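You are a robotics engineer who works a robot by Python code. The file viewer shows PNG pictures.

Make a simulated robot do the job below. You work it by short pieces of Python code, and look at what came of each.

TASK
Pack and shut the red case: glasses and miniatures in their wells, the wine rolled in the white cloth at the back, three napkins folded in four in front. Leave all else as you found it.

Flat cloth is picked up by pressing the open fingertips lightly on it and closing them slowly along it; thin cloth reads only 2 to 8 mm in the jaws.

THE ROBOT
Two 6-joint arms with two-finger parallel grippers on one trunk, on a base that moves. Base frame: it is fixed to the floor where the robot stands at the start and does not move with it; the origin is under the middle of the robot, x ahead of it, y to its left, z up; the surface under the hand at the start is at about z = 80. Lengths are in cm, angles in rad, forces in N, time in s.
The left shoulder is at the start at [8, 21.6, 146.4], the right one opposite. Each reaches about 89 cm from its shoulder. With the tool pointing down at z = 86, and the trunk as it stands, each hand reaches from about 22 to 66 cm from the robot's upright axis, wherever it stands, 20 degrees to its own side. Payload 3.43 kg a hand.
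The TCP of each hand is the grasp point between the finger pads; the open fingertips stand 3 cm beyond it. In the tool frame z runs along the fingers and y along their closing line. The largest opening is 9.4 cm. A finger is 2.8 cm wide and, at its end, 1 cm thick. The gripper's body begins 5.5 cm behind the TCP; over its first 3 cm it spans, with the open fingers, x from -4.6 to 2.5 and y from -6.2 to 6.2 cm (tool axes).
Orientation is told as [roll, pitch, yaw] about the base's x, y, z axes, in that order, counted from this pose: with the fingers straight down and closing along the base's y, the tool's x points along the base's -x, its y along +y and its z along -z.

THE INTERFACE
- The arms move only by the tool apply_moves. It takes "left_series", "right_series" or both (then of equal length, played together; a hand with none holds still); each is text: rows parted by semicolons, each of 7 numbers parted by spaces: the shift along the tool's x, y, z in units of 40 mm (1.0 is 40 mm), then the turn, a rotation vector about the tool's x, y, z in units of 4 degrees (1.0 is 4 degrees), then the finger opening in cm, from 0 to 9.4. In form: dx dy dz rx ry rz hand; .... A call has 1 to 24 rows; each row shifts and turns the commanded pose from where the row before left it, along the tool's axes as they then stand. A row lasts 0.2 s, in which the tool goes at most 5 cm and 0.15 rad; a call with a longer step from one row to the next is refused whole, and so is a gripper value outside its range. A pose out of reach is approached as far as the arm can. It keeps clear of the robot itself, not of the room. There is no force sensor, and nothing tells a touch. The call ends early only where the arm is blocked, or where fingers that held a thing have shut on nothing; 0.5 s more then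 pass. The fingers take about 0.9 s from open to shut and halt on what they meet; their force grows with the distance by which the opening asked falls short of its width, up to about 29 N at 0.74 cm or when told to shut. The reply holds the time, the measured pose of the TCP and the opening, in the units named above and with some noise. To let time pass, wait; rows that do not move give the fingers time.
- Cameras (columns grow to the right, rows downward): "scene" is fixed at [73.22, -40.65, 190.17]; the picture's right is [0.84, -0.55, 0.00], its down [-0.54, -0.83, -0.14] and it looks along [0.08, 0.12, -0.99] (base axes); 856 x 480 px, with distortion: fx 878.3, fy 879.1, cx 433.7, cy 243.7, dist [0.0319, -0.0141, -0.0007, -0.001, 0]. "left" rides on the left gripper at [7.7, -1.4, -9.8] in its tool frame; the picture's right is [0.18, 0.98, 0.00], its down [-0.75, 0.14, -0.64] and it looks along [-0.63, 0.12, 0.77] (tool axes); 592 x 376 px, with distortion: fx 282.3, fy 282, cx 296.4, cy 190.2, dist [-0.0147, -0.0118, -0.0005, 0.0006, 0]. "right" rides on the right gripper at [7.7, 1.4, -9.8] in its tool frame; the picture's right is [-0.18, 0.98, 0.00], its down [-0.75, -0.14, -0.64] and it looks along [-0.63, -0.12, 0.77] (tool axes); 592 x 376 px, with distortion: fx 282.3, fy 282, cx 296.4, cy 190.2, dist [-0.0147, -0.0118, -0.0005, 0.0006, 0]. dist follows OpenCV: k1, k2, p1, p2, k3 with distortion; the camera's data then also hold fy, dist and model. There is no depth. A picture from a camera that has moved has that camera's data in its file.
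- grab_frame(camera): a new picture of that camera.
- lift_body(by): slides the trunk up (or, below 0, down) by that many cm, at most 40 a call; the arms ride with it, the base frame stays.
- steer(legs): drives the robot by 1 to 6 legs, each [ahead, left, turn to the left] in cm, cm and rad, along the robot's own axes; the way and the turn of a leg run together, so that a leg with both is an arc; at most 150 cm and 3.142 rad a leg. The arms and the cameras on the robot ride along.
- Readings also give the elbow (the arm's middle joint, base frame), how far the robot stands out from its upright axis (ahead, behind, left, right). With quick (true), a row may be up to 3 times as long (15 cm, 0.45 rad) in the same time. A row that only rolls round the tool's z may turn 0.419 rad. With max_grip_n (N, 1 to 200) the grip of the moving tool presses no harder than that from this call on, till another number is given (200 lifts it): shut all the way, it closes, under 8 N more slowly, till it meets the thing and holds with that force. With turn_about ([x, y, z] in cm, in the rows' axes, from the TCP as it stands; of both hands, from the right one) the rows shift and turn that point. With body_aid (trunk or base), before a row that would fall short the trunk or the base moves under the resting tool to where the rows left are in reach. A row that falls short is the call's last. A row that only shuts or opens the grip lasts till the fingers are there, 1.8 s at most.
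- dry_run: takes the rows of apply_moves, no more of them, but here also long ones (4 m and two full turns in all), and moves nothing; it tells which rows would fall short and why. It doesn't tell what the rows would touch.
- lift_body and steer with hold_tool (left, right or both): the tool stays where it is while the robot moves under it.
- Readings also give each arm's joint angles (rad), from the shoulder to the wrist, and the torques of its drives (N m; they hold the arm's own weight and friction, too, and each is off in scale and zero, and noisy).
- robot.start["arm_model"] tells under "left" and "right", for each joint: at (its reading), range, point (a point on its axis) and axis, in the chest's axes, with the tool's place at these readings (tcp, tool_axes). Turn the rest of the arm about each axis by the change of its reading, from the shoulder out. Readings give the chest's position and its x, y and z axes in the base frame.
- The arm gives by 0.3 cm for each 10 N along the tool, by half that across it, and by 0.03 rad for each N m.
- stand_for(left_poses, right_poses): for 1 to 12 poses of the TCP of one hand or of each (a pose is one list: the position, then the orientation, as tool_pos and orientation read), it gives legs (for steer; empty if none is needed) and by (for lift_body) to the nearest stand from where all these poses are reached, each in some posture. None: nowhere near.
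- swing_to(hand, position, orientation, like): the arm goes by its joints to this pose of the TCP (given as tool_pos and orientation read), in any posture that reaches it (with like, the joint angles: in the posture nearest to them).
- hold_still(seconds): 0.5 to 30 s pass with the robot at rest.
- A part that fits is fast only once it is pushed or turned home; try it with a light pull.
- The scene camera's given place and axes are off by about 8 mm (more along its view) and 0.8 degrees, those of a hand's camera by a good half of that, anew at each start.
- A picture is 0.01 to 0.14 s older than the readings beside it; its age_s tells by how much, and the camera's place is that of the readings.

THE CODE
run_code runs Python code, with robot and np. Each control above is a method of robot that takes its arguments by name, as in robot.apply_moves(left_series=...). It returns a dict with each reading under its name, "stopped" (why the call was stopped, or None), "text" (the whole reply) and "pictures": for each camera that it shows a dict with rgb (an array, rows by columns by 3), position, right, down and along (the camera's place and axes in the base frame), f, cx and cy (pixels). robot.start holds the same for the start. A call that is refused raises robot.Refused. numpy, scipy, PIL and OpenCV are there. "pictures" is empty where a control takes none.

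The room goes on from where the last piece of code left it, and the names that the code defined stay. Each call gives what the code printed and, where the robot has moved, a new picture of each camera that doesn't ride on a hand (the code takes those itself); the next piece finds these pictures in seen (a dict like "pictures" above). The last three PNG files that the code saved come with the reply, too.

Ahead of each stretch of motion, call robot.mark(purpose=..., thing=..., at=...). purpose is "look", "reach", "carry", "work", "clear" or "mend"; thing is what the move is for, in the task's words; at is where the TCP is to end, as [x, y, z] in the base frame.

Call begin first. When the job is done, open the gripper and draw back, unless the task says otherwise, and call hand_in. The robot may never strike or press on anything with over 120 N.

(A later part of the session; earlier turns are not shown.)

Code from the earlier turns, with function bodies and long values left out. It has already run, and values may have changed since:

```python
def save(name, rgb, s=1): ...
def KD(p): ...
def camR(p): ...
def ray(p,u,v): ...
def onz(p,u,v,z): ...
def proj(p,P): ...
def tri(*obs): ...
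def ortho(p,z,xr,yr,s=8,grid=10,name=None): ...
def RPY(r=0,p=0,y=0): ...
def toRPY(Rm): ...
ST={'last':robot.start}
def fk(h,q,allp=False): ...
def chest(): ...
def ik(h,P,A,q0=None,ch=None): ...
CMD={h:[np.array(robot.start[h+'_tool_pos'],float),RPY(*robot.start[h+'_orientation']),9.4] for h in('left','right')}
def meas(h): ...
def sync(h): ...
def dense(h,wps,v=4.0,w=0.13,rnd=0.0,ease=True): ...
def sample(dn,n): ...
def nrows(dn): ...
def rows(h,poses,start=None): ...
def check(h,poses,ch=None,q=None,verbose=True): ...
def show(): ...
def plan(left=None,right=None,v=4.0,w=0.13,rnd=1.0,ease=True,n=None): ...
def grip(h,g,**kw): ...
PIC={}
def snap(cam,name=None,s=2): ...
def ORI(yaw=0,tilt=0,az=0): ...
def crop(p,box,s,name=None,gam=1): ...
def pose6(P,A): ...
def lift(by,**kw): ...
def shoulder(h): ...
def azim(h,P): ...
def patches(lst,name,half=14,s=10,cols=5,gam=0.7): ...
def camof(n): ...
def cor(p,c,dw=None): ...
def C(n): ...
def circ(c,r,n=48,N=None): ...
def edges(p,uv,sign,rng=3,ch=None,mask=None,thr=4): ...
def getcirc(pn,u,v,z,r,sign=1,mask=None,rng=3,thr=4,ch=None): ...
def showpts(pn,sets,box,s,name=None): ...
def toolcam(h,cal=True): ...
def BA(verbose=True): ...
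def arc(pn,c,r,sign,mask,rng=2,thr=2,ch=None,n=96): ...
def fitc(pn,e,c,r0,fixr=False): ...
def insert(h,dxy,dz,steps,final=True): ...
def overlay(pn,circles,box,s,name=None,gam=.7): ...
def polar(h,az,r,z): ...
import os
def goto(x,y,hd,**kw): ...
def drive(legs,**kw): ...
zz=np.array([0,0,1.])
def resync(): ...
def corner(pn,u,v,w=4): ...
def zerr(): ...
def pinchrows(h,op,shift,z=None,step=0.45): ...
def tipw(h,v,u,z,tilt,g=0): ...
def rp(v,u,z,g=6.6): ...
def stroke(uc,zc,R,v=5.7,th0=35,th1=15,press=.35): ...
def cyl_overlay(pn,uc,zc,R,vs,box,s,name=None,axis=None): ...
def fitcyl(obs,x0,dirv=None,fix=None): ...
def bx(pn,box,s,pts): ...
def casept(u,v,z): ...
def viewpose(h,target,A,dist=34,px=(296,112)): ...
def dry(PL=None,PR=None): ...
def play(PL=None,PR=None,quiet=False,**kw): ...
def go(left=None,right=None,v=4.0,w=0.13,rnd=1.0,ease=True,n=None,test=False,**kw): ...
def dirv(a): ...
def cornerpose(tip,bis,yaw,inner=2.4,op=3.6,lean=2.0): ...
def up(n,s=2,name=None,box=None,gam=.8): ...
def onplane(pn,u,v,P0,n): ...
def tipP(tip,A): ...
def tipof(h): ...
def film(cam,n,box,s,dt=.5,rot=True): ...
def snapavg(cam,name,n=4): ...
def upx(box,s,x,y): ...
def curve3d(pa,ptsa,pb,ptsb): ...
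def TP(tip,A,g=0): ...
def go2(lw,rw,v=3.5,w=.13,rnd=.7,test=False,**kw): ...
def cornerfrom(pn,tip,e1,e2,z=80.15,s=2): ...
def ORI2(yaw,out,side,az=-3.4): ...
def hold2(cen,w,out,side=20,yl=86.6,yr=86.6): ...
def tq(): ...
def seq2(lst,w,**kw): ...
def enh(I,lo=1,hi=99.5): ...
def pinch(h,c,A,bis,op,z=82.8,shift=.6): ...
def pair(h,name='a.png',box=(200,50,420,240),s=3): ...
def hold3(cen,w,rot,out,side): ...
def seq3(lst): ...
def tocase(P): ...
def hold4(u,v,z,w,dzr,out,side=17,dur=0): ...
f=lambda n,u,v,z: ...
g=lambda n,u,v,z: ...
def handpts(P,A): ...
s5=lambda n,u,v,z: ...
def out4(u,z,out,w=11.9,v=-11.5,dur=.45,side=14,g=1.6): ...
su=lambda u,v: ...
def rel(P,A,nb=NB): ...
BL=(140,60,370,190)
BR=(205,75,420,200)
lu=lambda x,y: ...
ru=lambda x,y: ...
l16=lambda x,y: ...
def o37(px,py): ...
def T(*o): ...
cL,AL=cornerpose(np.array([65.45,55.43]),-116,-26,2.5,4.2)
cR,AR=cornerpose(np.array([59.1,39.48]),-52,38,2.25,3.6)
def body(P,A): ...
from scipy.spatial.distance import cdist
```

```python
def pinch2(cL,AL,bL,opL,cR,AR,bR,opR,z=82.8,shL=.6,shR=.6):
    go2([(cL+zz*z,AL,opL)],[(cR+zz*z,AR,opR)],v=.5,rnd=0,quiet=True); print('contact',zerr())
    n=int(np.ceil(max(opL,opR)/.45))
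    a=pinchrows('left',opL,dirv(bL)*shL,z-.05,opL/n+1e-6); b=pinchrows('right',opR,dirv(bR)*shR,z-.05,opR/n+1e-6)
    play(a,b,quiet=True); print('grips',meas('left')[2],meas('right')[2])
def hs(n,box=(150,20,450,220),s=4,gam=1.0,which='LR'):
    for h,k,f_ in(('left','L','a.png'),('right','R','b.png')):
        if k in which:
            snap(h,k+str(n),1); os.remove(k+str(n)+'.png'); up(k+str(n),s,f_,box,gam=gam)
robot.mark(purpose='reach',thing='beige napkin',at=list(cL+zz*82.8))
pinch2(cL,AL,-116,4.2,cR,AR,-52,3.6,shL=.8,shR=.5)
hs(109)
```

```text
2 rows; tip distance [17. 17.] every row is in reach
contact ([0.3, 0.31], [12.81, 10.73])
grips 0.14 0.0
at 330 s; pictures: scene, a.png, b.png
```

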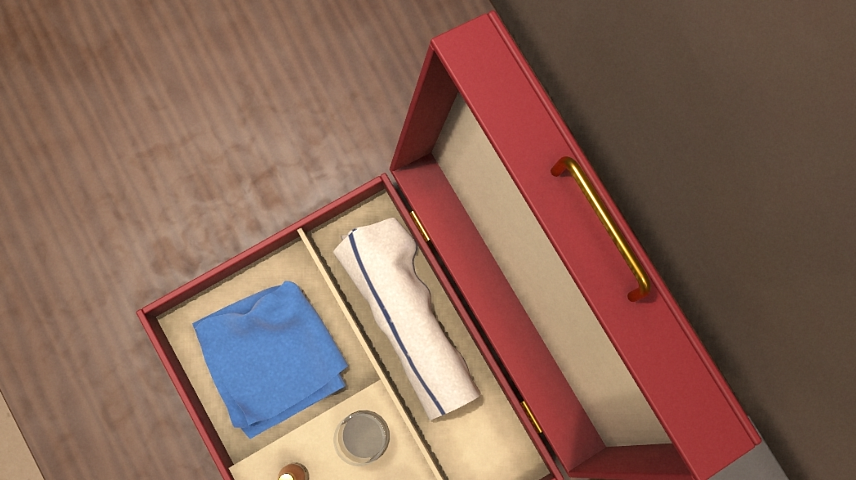

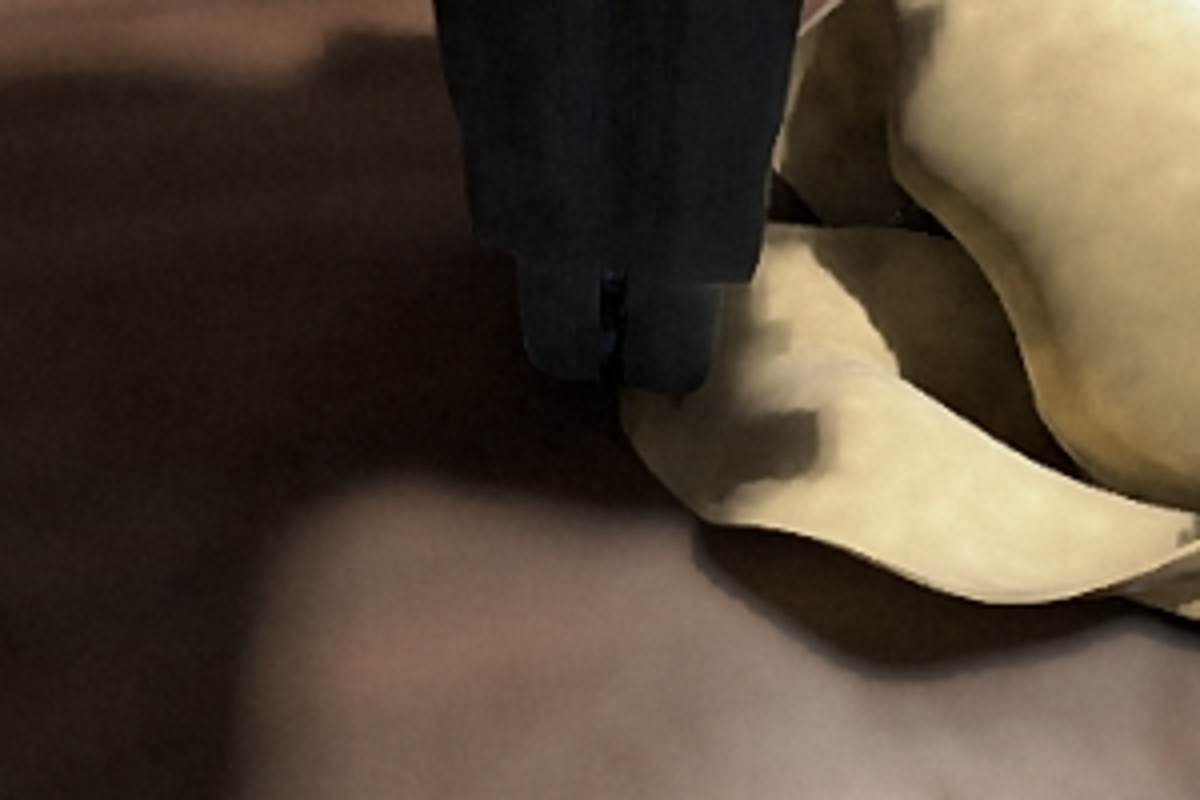

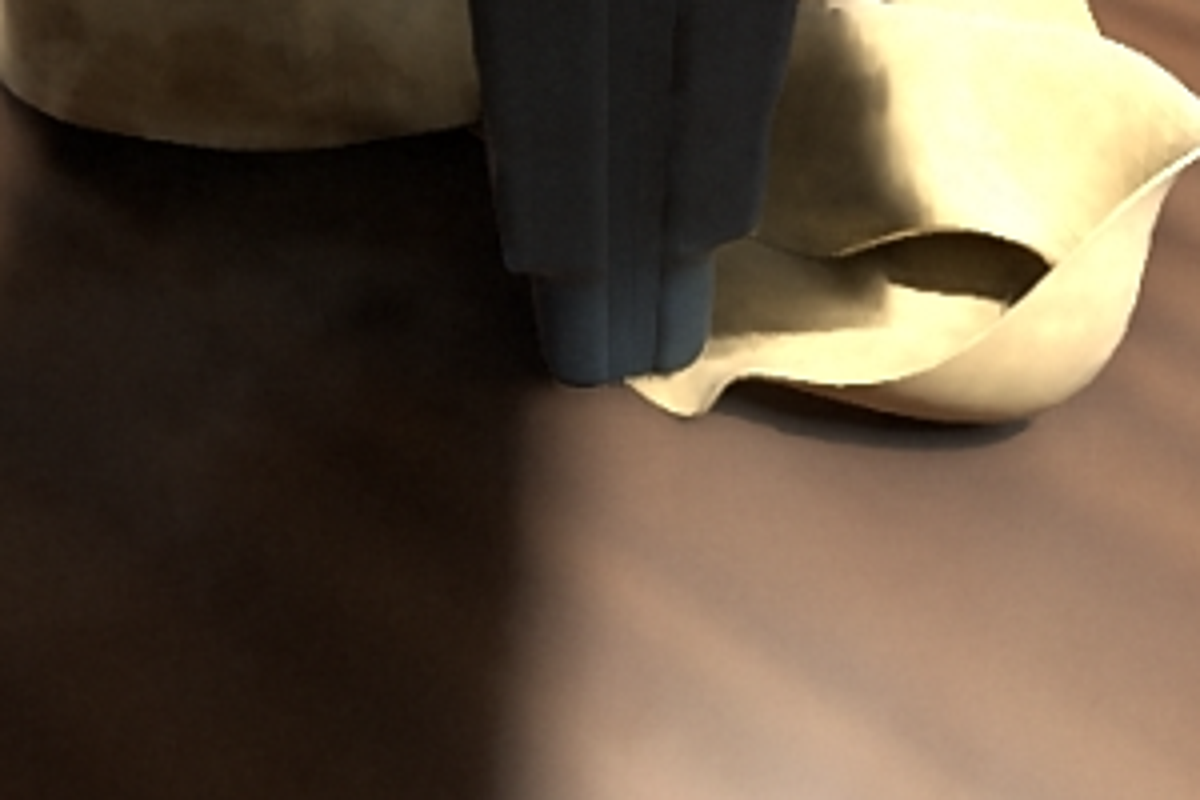

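```python
robot.mark(purpose='mend',thing='beige napkin',at=list(CMD['right'][0]+zz*2))
P,A,_=CMD['right']
go(right=[(np.r_[P[:2],84.2],A,0.0),(np.r_[P[:2],85.0],A,4.2)],v=.7,rnd=0.3)
robot.hold_still(seconds=.5)
hs(110,which='R'); snap('left','L110',1); os.remove('L110.png'); up('L110',2,'a.png')
```

```text
left [65.03 54.52 83.13] [ -2.2  -0.2 -26.2] g 0.14 err [0.06 0.07 0.38] 0.005 q [-0.152, 0.311, 0.0, 1.035, 0.038, -1.354, -0.319]
right [59.57 38.84 85.02] [-2.2  0.  38.1] g 4.24 err [-0.05  0.03  0.02] 0.004 q [-0.497, 0.237, 0.0, 1.203, -0.038, -1.435, -0.155]
t 330.9 base [13.14, 39.97, 0.005] chest [13.16, 40.12, 147.64] stopped None
at 331 s; pictures: scene, b.png, a.png
```

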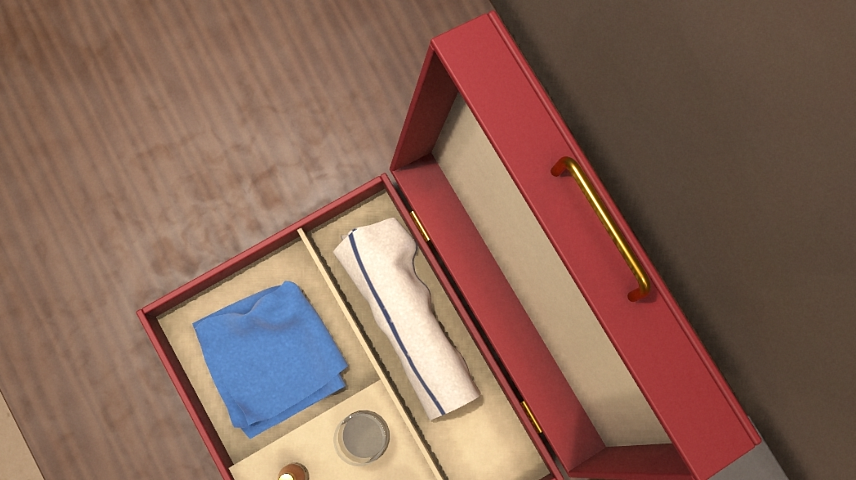

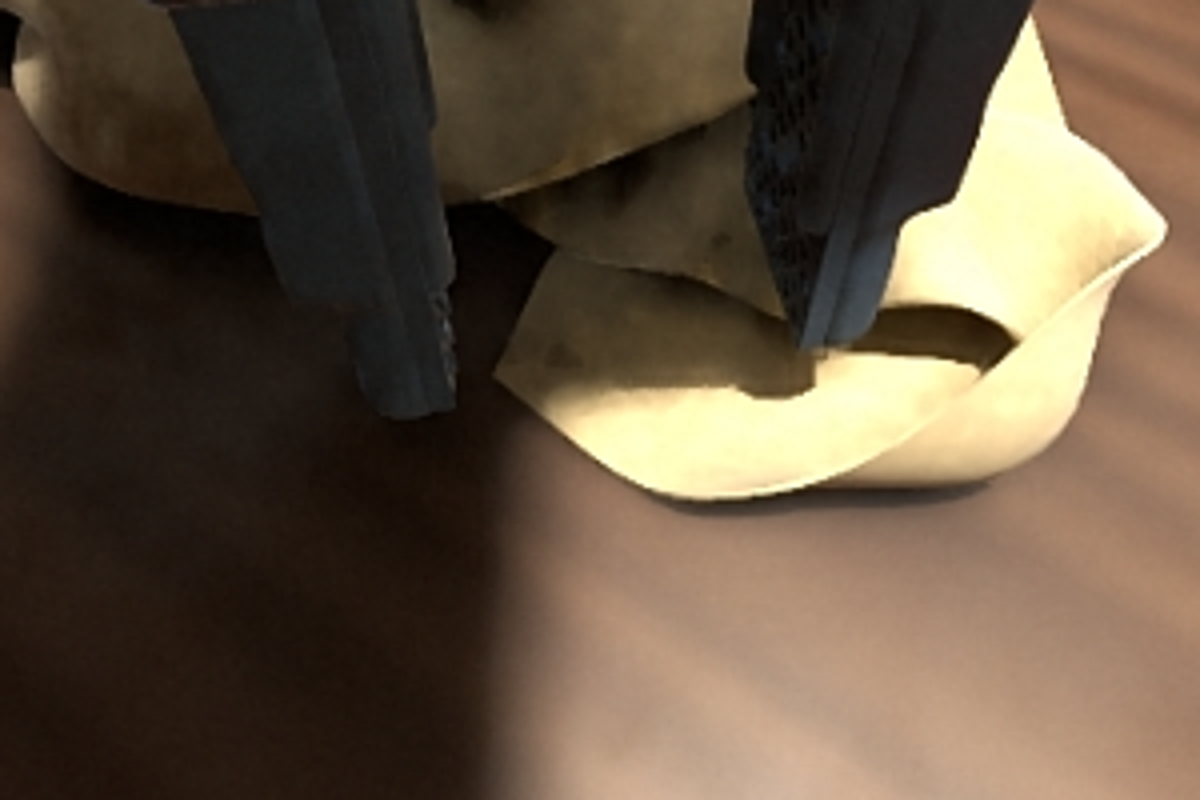

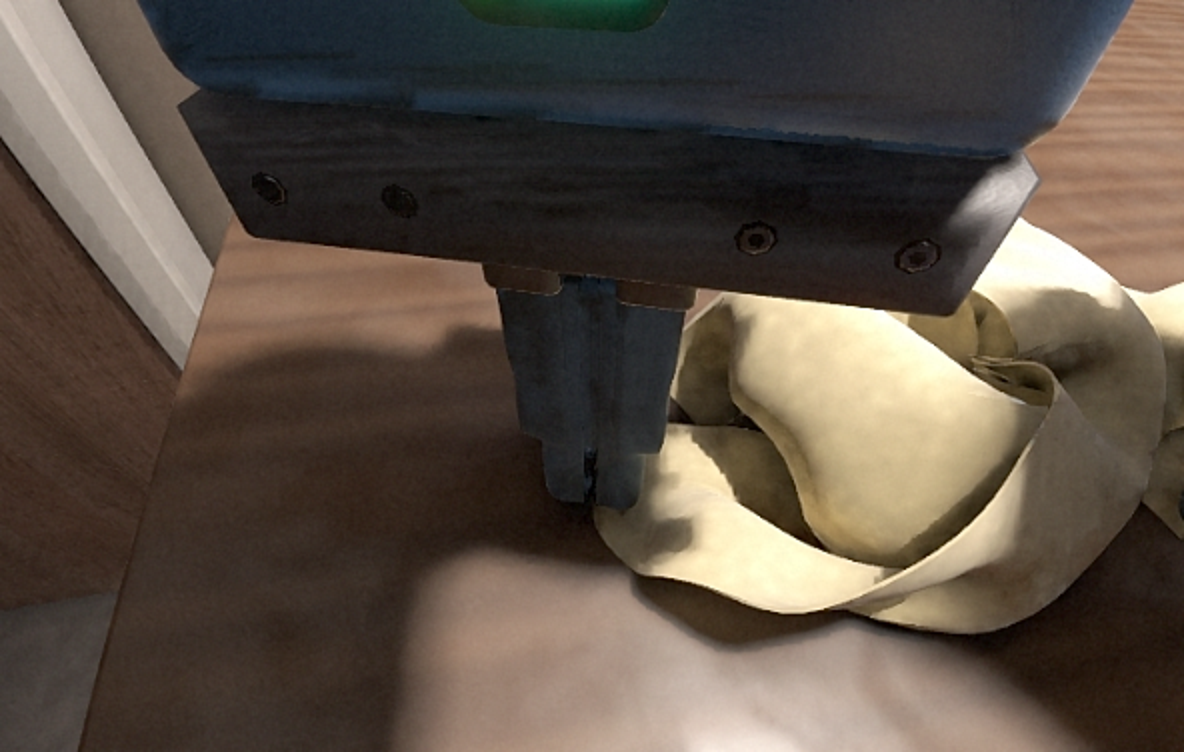

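```python
BX=(150,20,450,220)
def uz(n,x,y,z=80.12,box=BX,s=4): return onz(C(n),*upx(box,s,x,y),z)
t=uz('R110',495,375); e1=uz('R110',555,250); e2=uz('R110',640,485,80.3); print(t,e1,e2,azim(e1-t) if False else [np.rad2deg(np.arctan2(*(e-t)[1::-1])) for e in(e1,e2)])
bR=-48
cR,AR=cornerpose(t,bR,bR+90,3.0,4.2,lean=2.5); print(cR)
robot.mark(purpose='mend',thing='beige napkin',at=list(cR+zz*82.7))
go(right=[(cR+zz*83.9,AR,4.2)],v=1.2,rnd=0,quiet=True)
go(right=[(cR+zz*82.75,AR,4.2)],v=.5,rnd=0,quiet=True); print(zerr())
hs(111,which='R'); os.replace('b.png','a.png')
play(None,pinchrows('right',4.2,dirv(bR)*1.0,82.68),quiet=True); print(meas('right')[2])
hs(112,which='R')
```

```text
[58.61397137 39.97752183 80.12      ] [60.88180314 40.27882161 80.12      ] [58.08893499 37.41034408 80.3       ] [np.float64(7.567887353992003), np.float64(-101.55867063391445)]
[59.12862771 39.40593806  0.        ]
([0.38, 0.39], [12.23, 12.24])
0.16
at 337 s; pictures: scene, a.png, b.png
```

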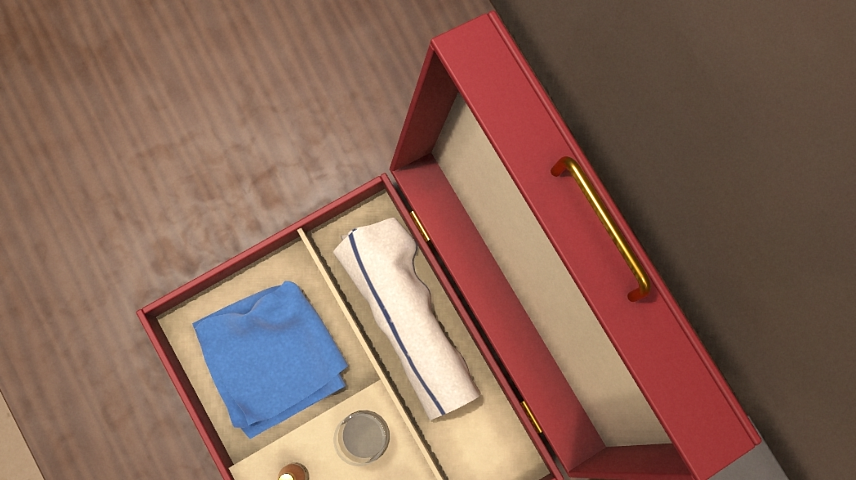

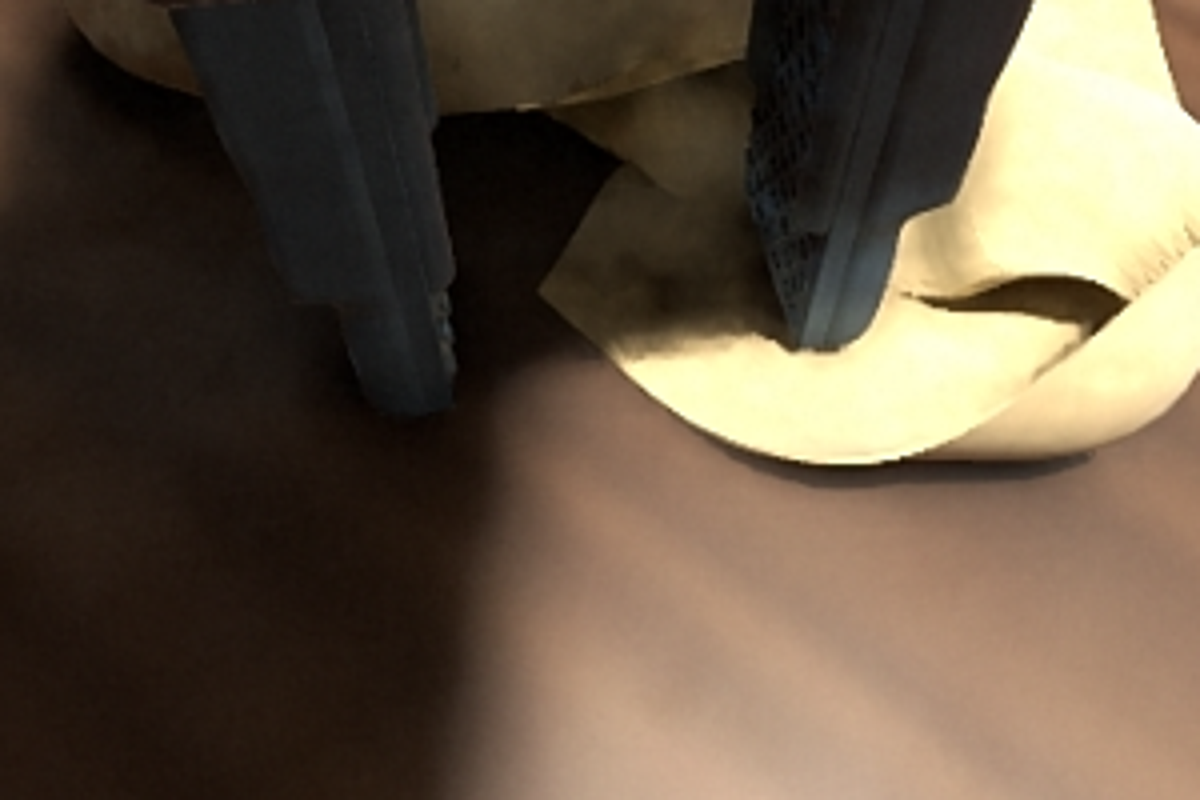

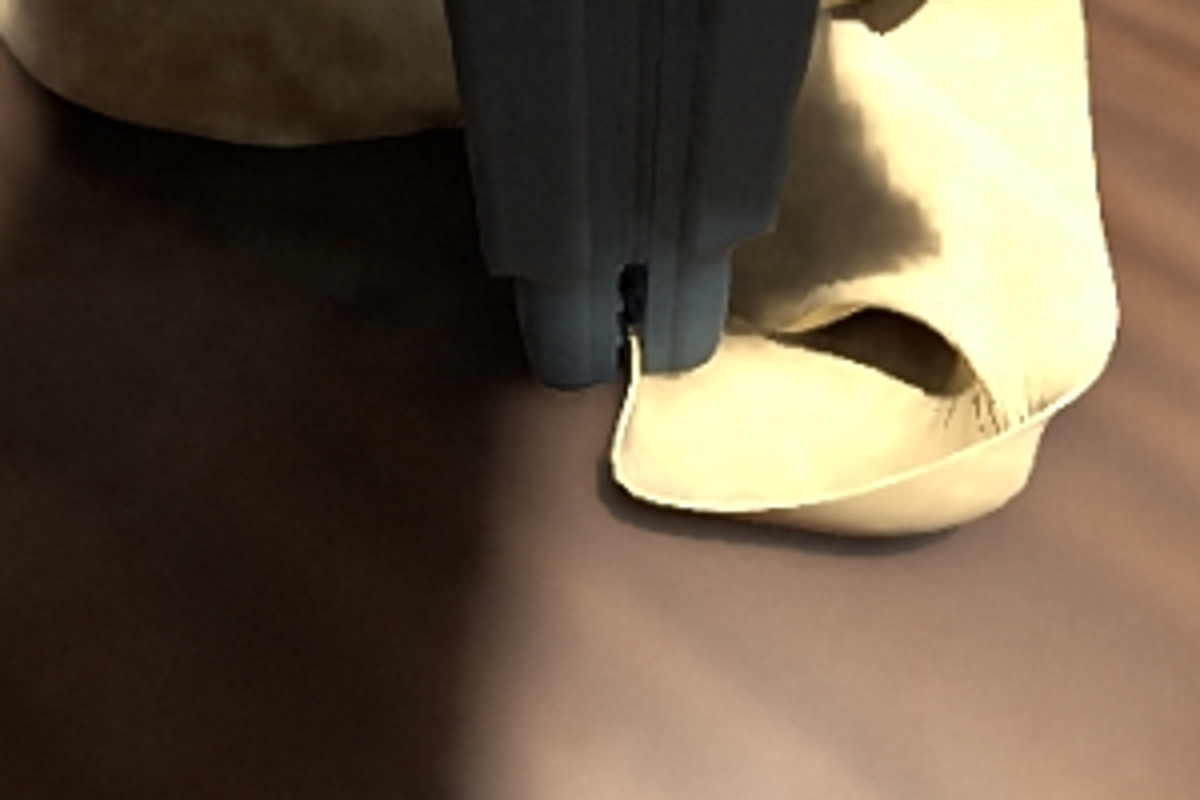

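```python
robot.mark(purpose='work',thing='beige napkin',at=[56,44,113])
a,b=hold3((56,44,110.5),23,3.4,23,14)
a0=(CMD['left'][0]+np.array([-.5,0,5]),ORI(-35),0); b0=(CMD['right'][0]+np.array([0,-.7,5]),ORI(48),0)
a1=TP(np.array([60,55,97.]),ORI2(-65,10,-7,0)); b1=TP(np.array([58,34.5,97.]),ORI2(70,10,7,0))
go2([a0,a1,a],[b0,b1,b],v=3)
hs(113,(0,0,592,376),2)
```

```text
12 rows; tip distance [16.7 23. ] every row is in reach
left [ 54.84  56.49 113.17] [ 23.7 -14.5 -95.9] g 0.14 err [-0.03  0.2   0.01] 0.005 q [0.002, -0.07, 0.0, 2.438, 0.298, -1.953, -1.459]
right [ 54.86  31.94 113.23] [-23.6 -11.3  95.3] g 0.16 err [-0.    0.1   0.03] 0.005 q [-0.326, -0.035, 0.0, 2.412, 0.084, -1.929, -1.241]
t 340.1 base [13.14, 39.97, 0.005] chest [13.28, 40.13, 147.64] stopped None
at 341 s; pictures: scene, a.png, b.png
```

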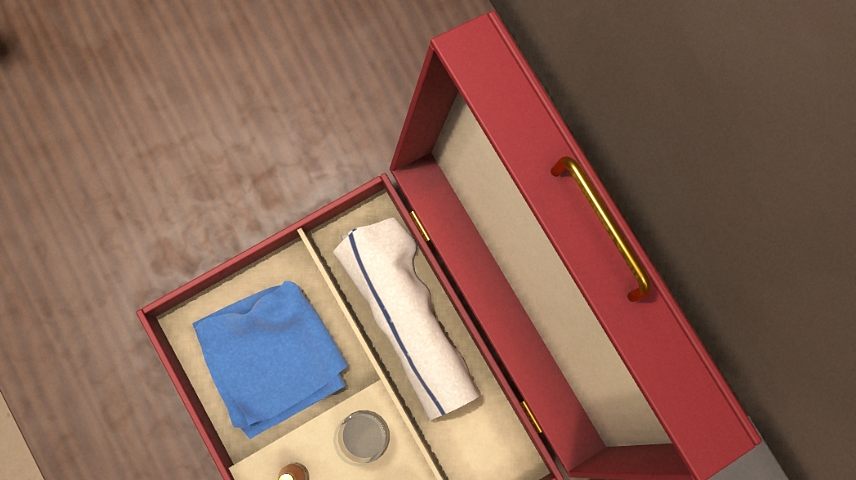

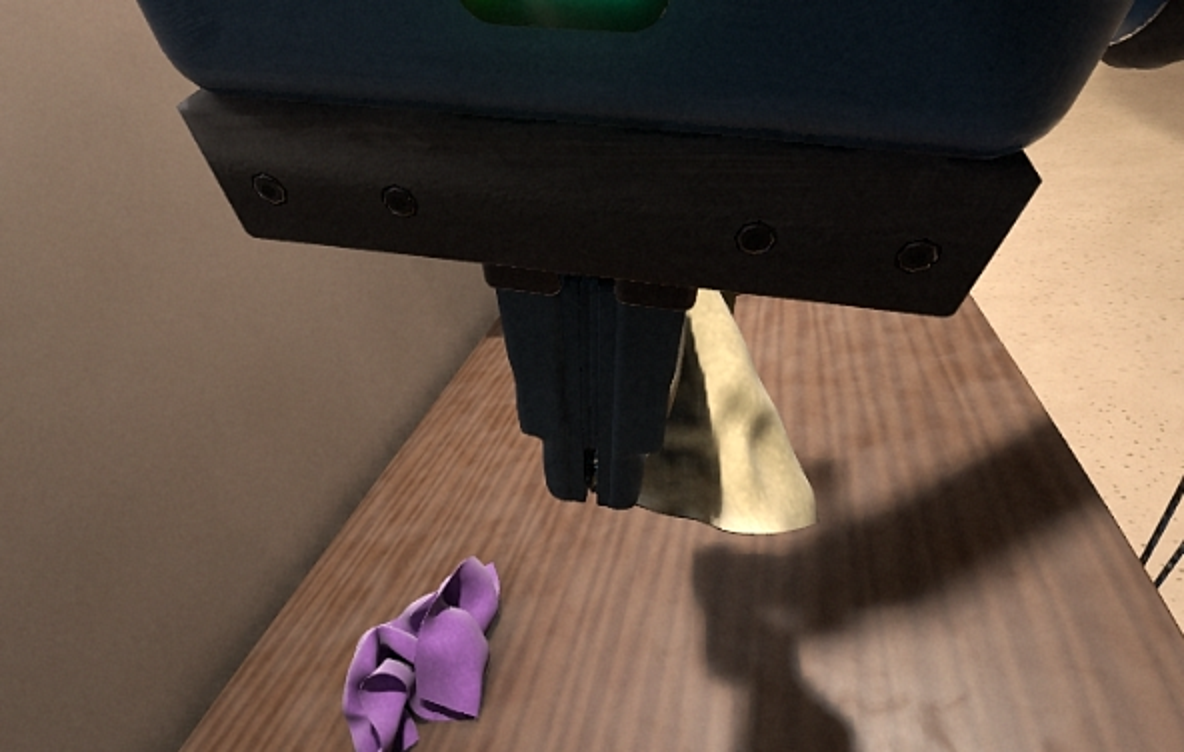

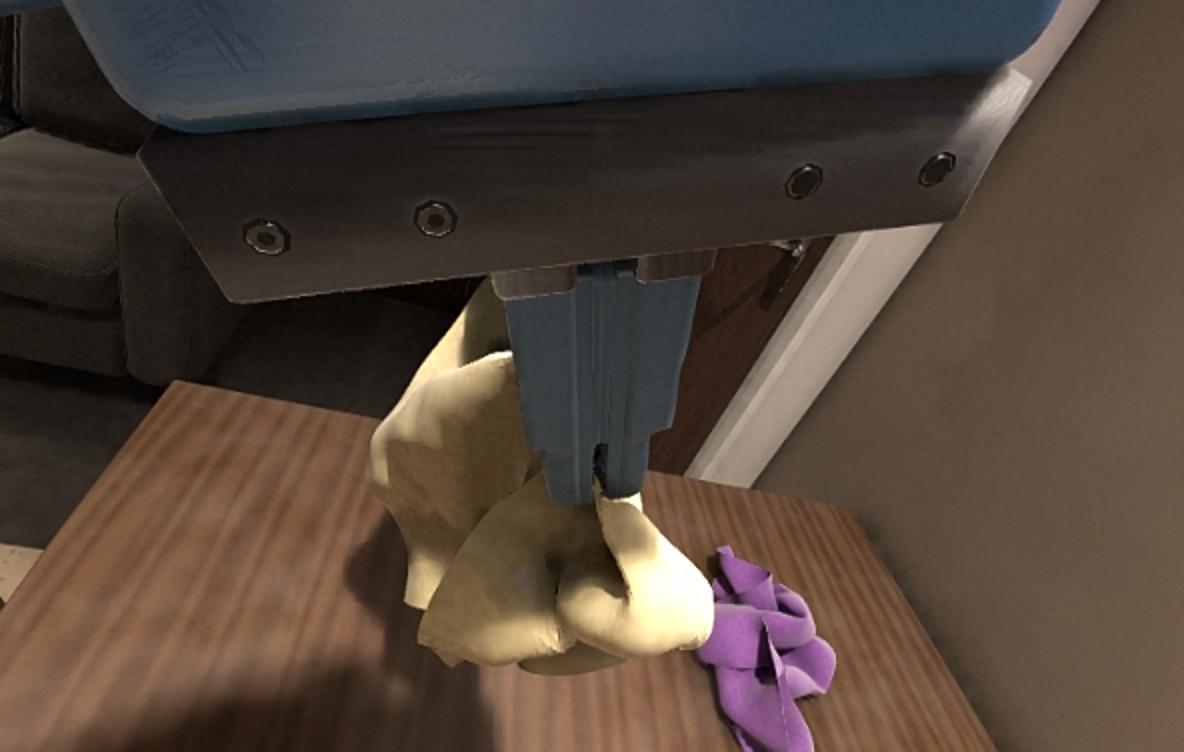

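```python
cs=C('S106')
for z in(110,100,90,80):
    print(z,[onz(cs,u,v,z)[:2].round(0).tolist() for u,v in((0,240),(0,120),(0,0),(150,0),(300,0))])
up('R113',4,'a.png',(220,20,430,260),gam=1.0)
print(ST['last']['trunk travel left (down, up)'])
```

```text
110 [[48.0, -8.0], [53.0, 2.0], [59.0, 12.0], [71.0, 4.0], [83.0, -4.0]]
100 [[44.0, -4.0], [51.0, 7.0], [57.0, 18.0], [71.0, 10.0], [84.0, 1.0]]
90 [[41.0, -0.0], [48.0, 12.0], [55.0, 25.0], [70.0, 15.0], [85.0, 6.0]]
80 [[38.0, 4.0], [46.0, 18.0], [54.0, 32.0], [70.0, 21.0], [86.0, 10.0]]
[-80.8, 3.2]
at 341 s; pictures: a.png
```

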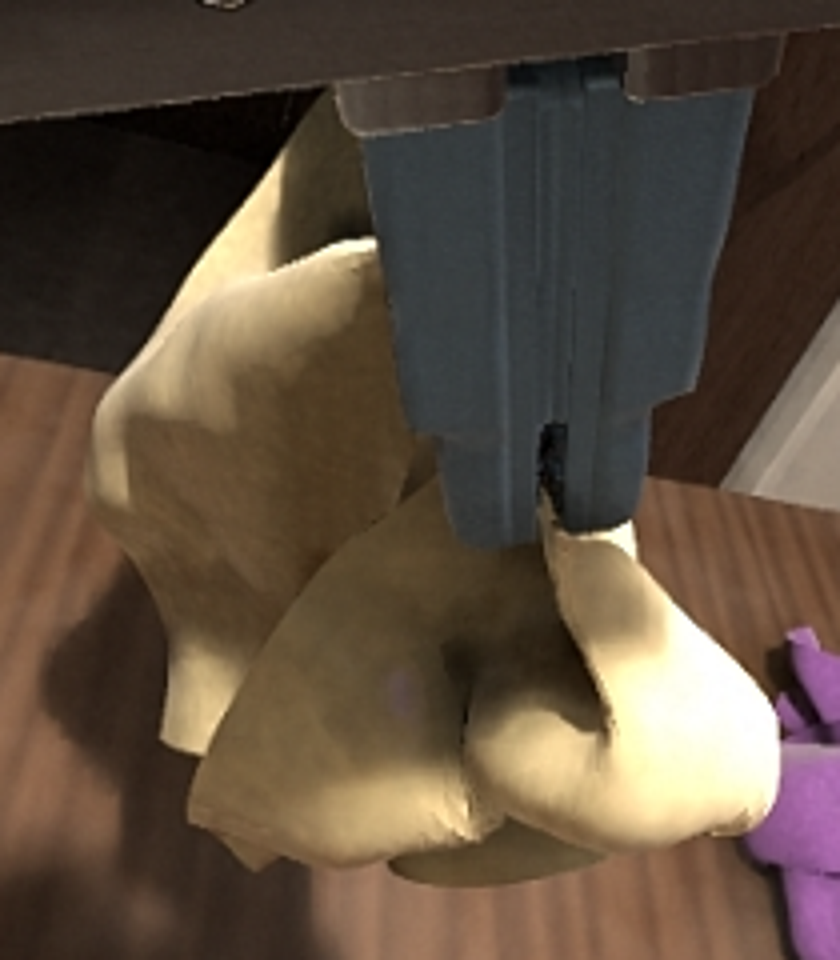

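```python
robot.mark(purpose='carry',thing='beige napkin',at=[58,1,113])
goto(12,-1.5,-3.4); resync()
a,b=hold3((59,0,111),26,0,23,14)
go2([a],[b],v=2.5)
snapavg('scene','S114',2); crop(PIC['S114'],(0,0,330,400),3,'c.png'); os.remove('S114.png') if os.path.exists('S114.png') else 0
hs(114,(0,0,592,376),2)
```

```text
left [ 54.85  12.77 113.14] [ 23.7 -14.6 -99.1] g 0.14 err [-0.1  0.   0. ] 0.0 q [0.0, -0.068, 0.0, 2.436, 0.297, -1.953, -1.457]
right [ 53.43 -11.69 113.26] [-23.6 -11.2  92. ] g 0.16 err [-0.1  0.   0. ] 0.0 q [-0.328, -0.035, 0.0, 2.412, 0.084, -1.93, -1.239]
t 344.1 base [12.4, -1.21, -0.05] chest [12.4, -1.11, 147.64] stopped None
2 rows; tip distance [24.5 26. ] every row is in reach
left [ 58.77  13.61 113.65] [ 23.6 -12.8 -98.9] g 0.14 err [ 0.09 -0.16 -0.03] 0.002 q [0.023, 0.044, 0.0, 2.334, 0.278, -1.97, -1.491]
right [ 57.16 -13.74 113.61] [-23.8 -13.   92.1] g 0.16 err [ 0.11 -0.11 -0.07] 0.004 q [-0.216, 0.049, 0.0, 2.325, 0.162, -1.922, -1.302]
t 345.9 base [12.4, -1.23, -0.05] chest [12.35, -1.31, 147.64] stopped None
at 348 s; pictures: scene, c.png, a.png, b.png
```

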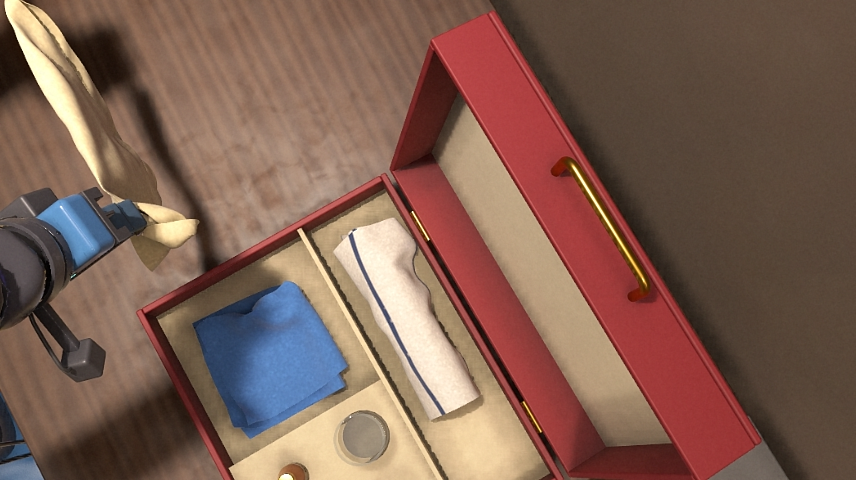

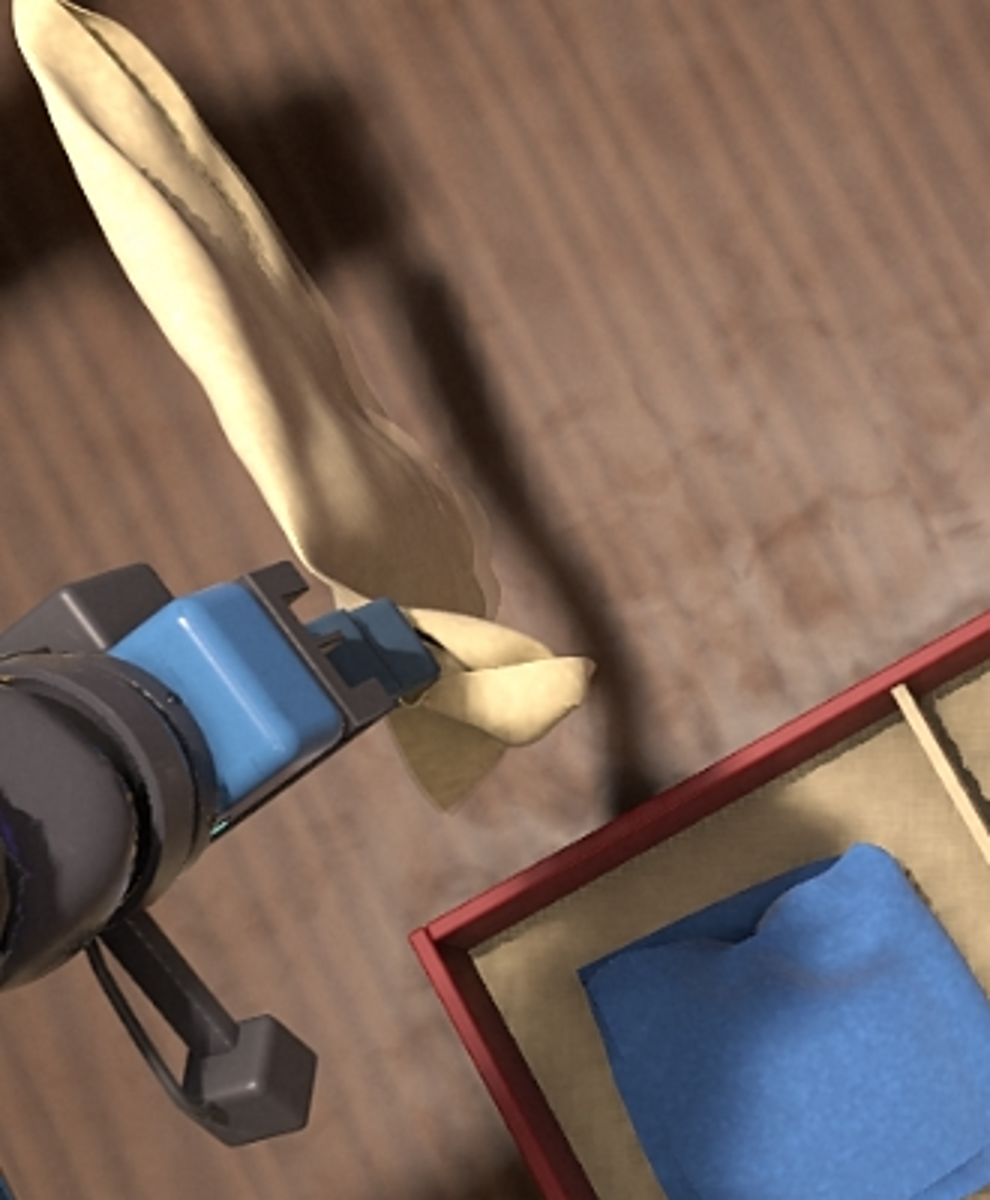

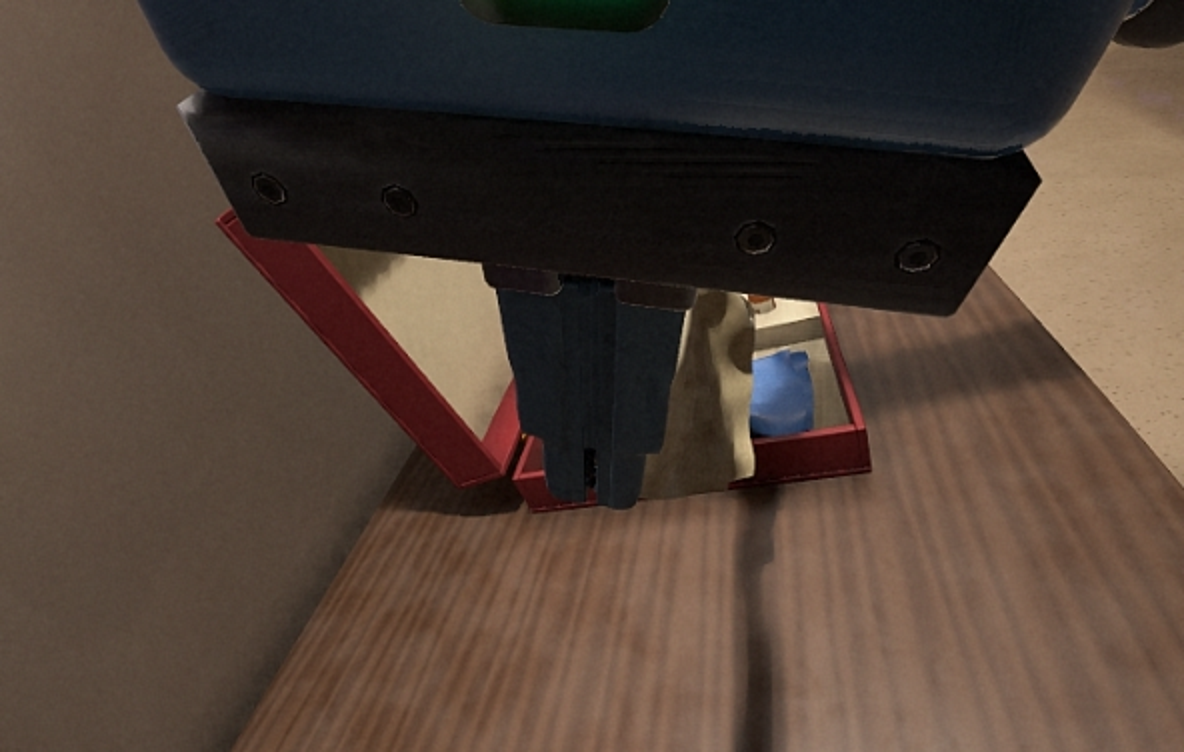

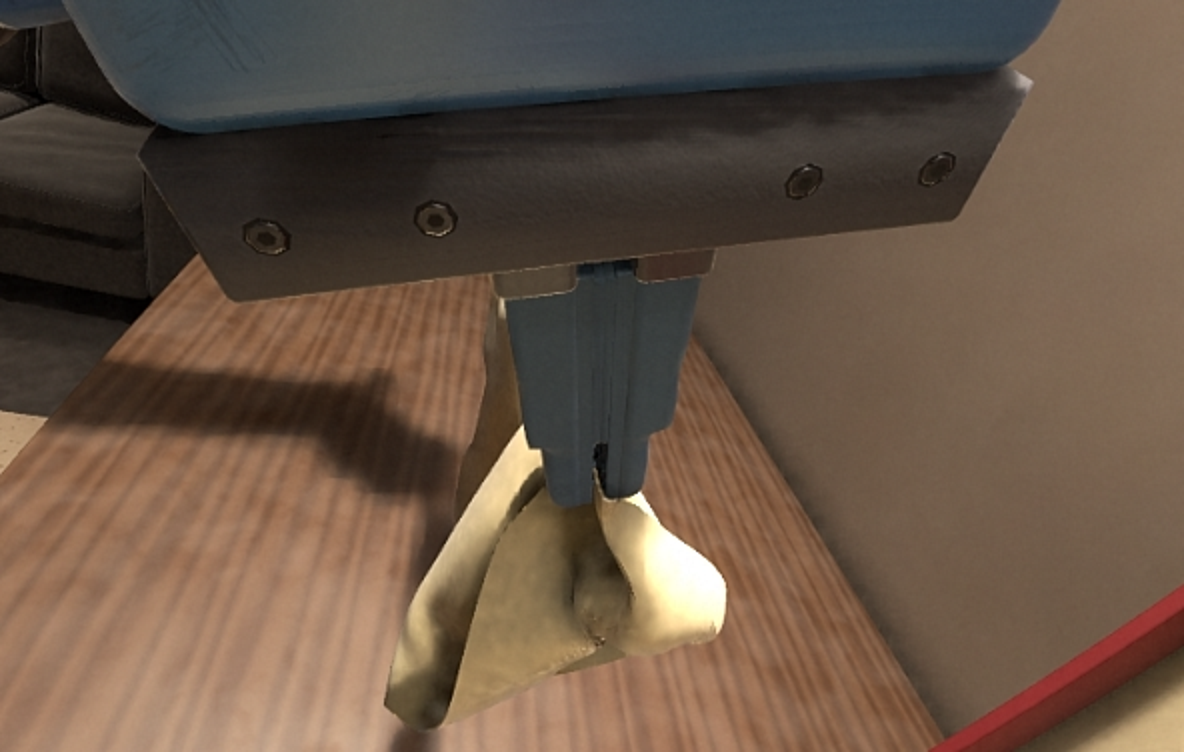

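```python
snapavg('right','R115',4); snapavg('scene','S115',4)
up('R115',6,'a.png',(220,0,420,200),gam=.9); crop(PIC['S115'],(70,130,220,290),7,'b.png',gam=1.3); print(tq(),zerr()); show()
```

```text
[2.65, 9.65, 1.13, 5.57, 0.72, 0.63, 0.24] [-0.94, 9.16, -0.49, 6.24, 0.31, 0.76, 0.02]
None ([-0.03, -0.07], [9.65, 9.16])
left [ 58.77  13.61 113.65] [ 23.6 -12.8 -98.9] g 0.14 err [ 0.09 -0.16 -0.03] 0.002 q [0.023, 0.044, 0.0, 2.334, 0.278, -1.97, -1.491]
right [ 57.16 -13.74 113.61] [-23.8 -13.   92.1] g 0.16 err [ 0.11 -0.11 -0.07] 0.004 q [-0.216, 0.049, 0.0, 2.325, 0.162, -1.922, -1.302]
t 345.9 base [12.4, -1.23, -0.05] chest [12.35, -1.31, 147.64] stopped None
at 348 s; pictures: a.png, b.png
```

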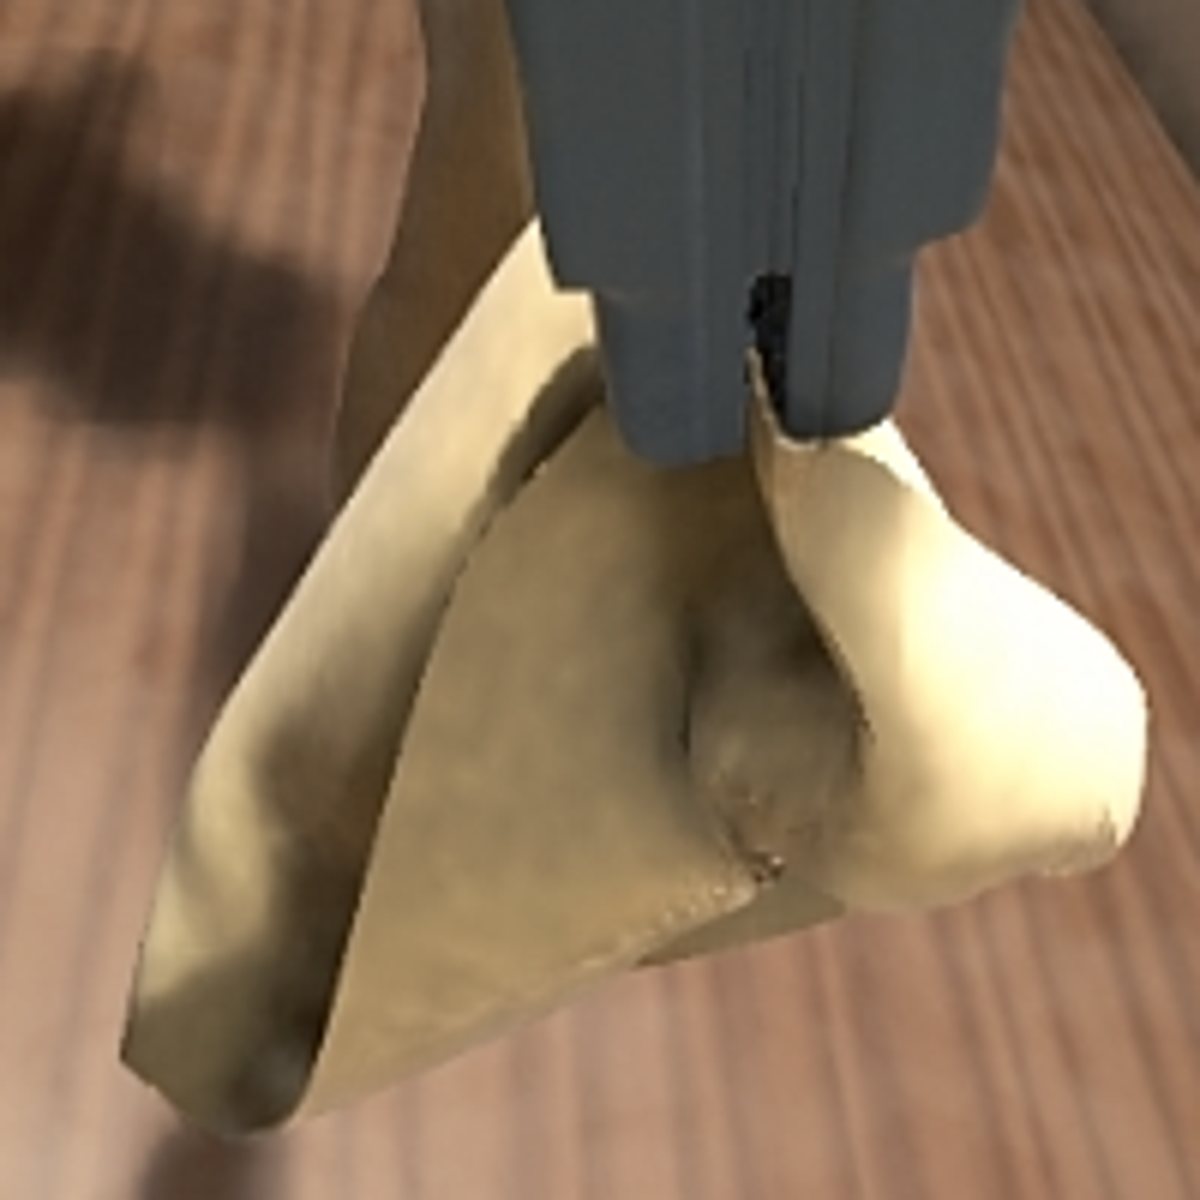

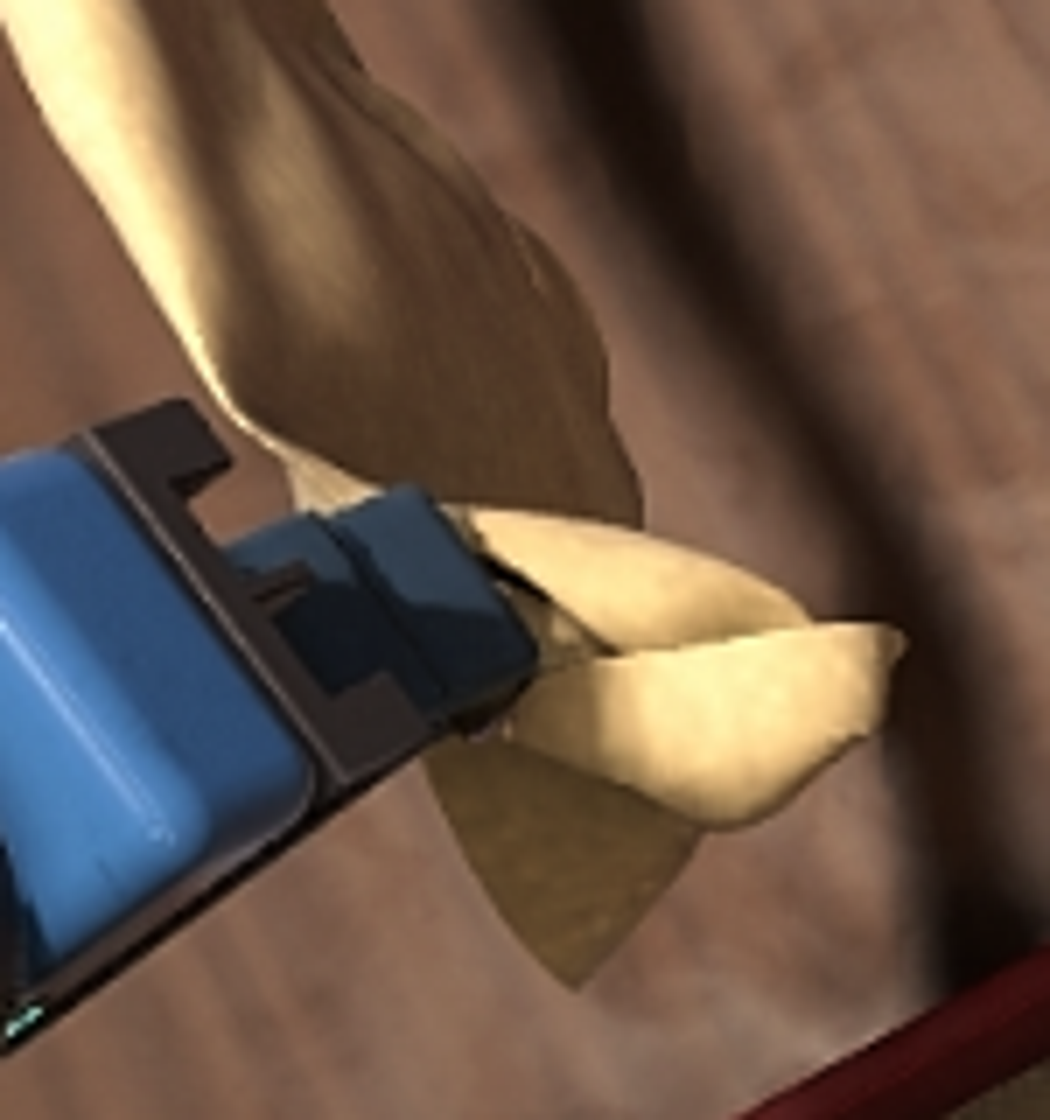

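```python
ru=lambda x,y:(C('R115'),)+upx((220,0,420,200),6,x,y); su=lambda x,y:(C('S115'),70+x/7-.5,130+y/7-.5)
print('D'); T(ru(123,1055),su(577,992)); T(ru(290,1125),su(577,992))
print('loop'); T(ru(1130,840),su(905,640)); T(ru(770,870),su(720,830))
print('tips',tipof('left').round(1),tipof('right').round(1))
```

```text
D
[ 55.31 -14.84 100.12] [0.78, 0.78]
[ 56.19 -16.17 102.74] [0.13, 0.13]
loop
[ 63.27 -15.95 107.22] [0.09, 0.09]
[ 59.64 -16.29 106.78] [0.31, 0.31]
tips [ 59.9  12.8 111. ] [ 58.3 -13.1 110.9]
at 348 s; pictures: none, as the robot has not moved
```

```python
robot.mark(purpose='work',thing='beige napkin',at=[54,9,95])
L_,R_=seq3([((66,8,109.5),25.8,0,23,14),((63,9,104),25.8,0,16,12),((58,9,97.5),25.8,0,8,10),((54,9,92.5),25.8,0,3,8)])
go2(L_,R_,v=3)
snapavg('scene','S116',2); crop(PIC['S116'],(0,0,360,320),3,'c.png',gam=1.2)
hs(116,(0,0,592,376),2)
```

```text
12 rows; tip distance [25.8 26. ] every row is in reach
left [54.59 22.18 95.54] [  3.1  -7.6 -93.8] g 0.14 err [-0.04 -0.12  0.07] 0.007 q [0.208, -0.073, 0.0, 1.906, 0.147, -1.806, -1.756]
right [53.06 -4.36 95.49] [-3.  -7.9 86.9] g 0.16 err [ 0.01 -0.08  0.02] 0.002 q [-0.51, 0.026, 0.0, 1.794, 0.094, -1.707, -1.035]
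t 351.4 base [12.4, -1.23, -0.05] chest [12.37, -1.31, 147.64] stopped None
at 352 s; pictures: scene, c.png, a.png, b.png
```

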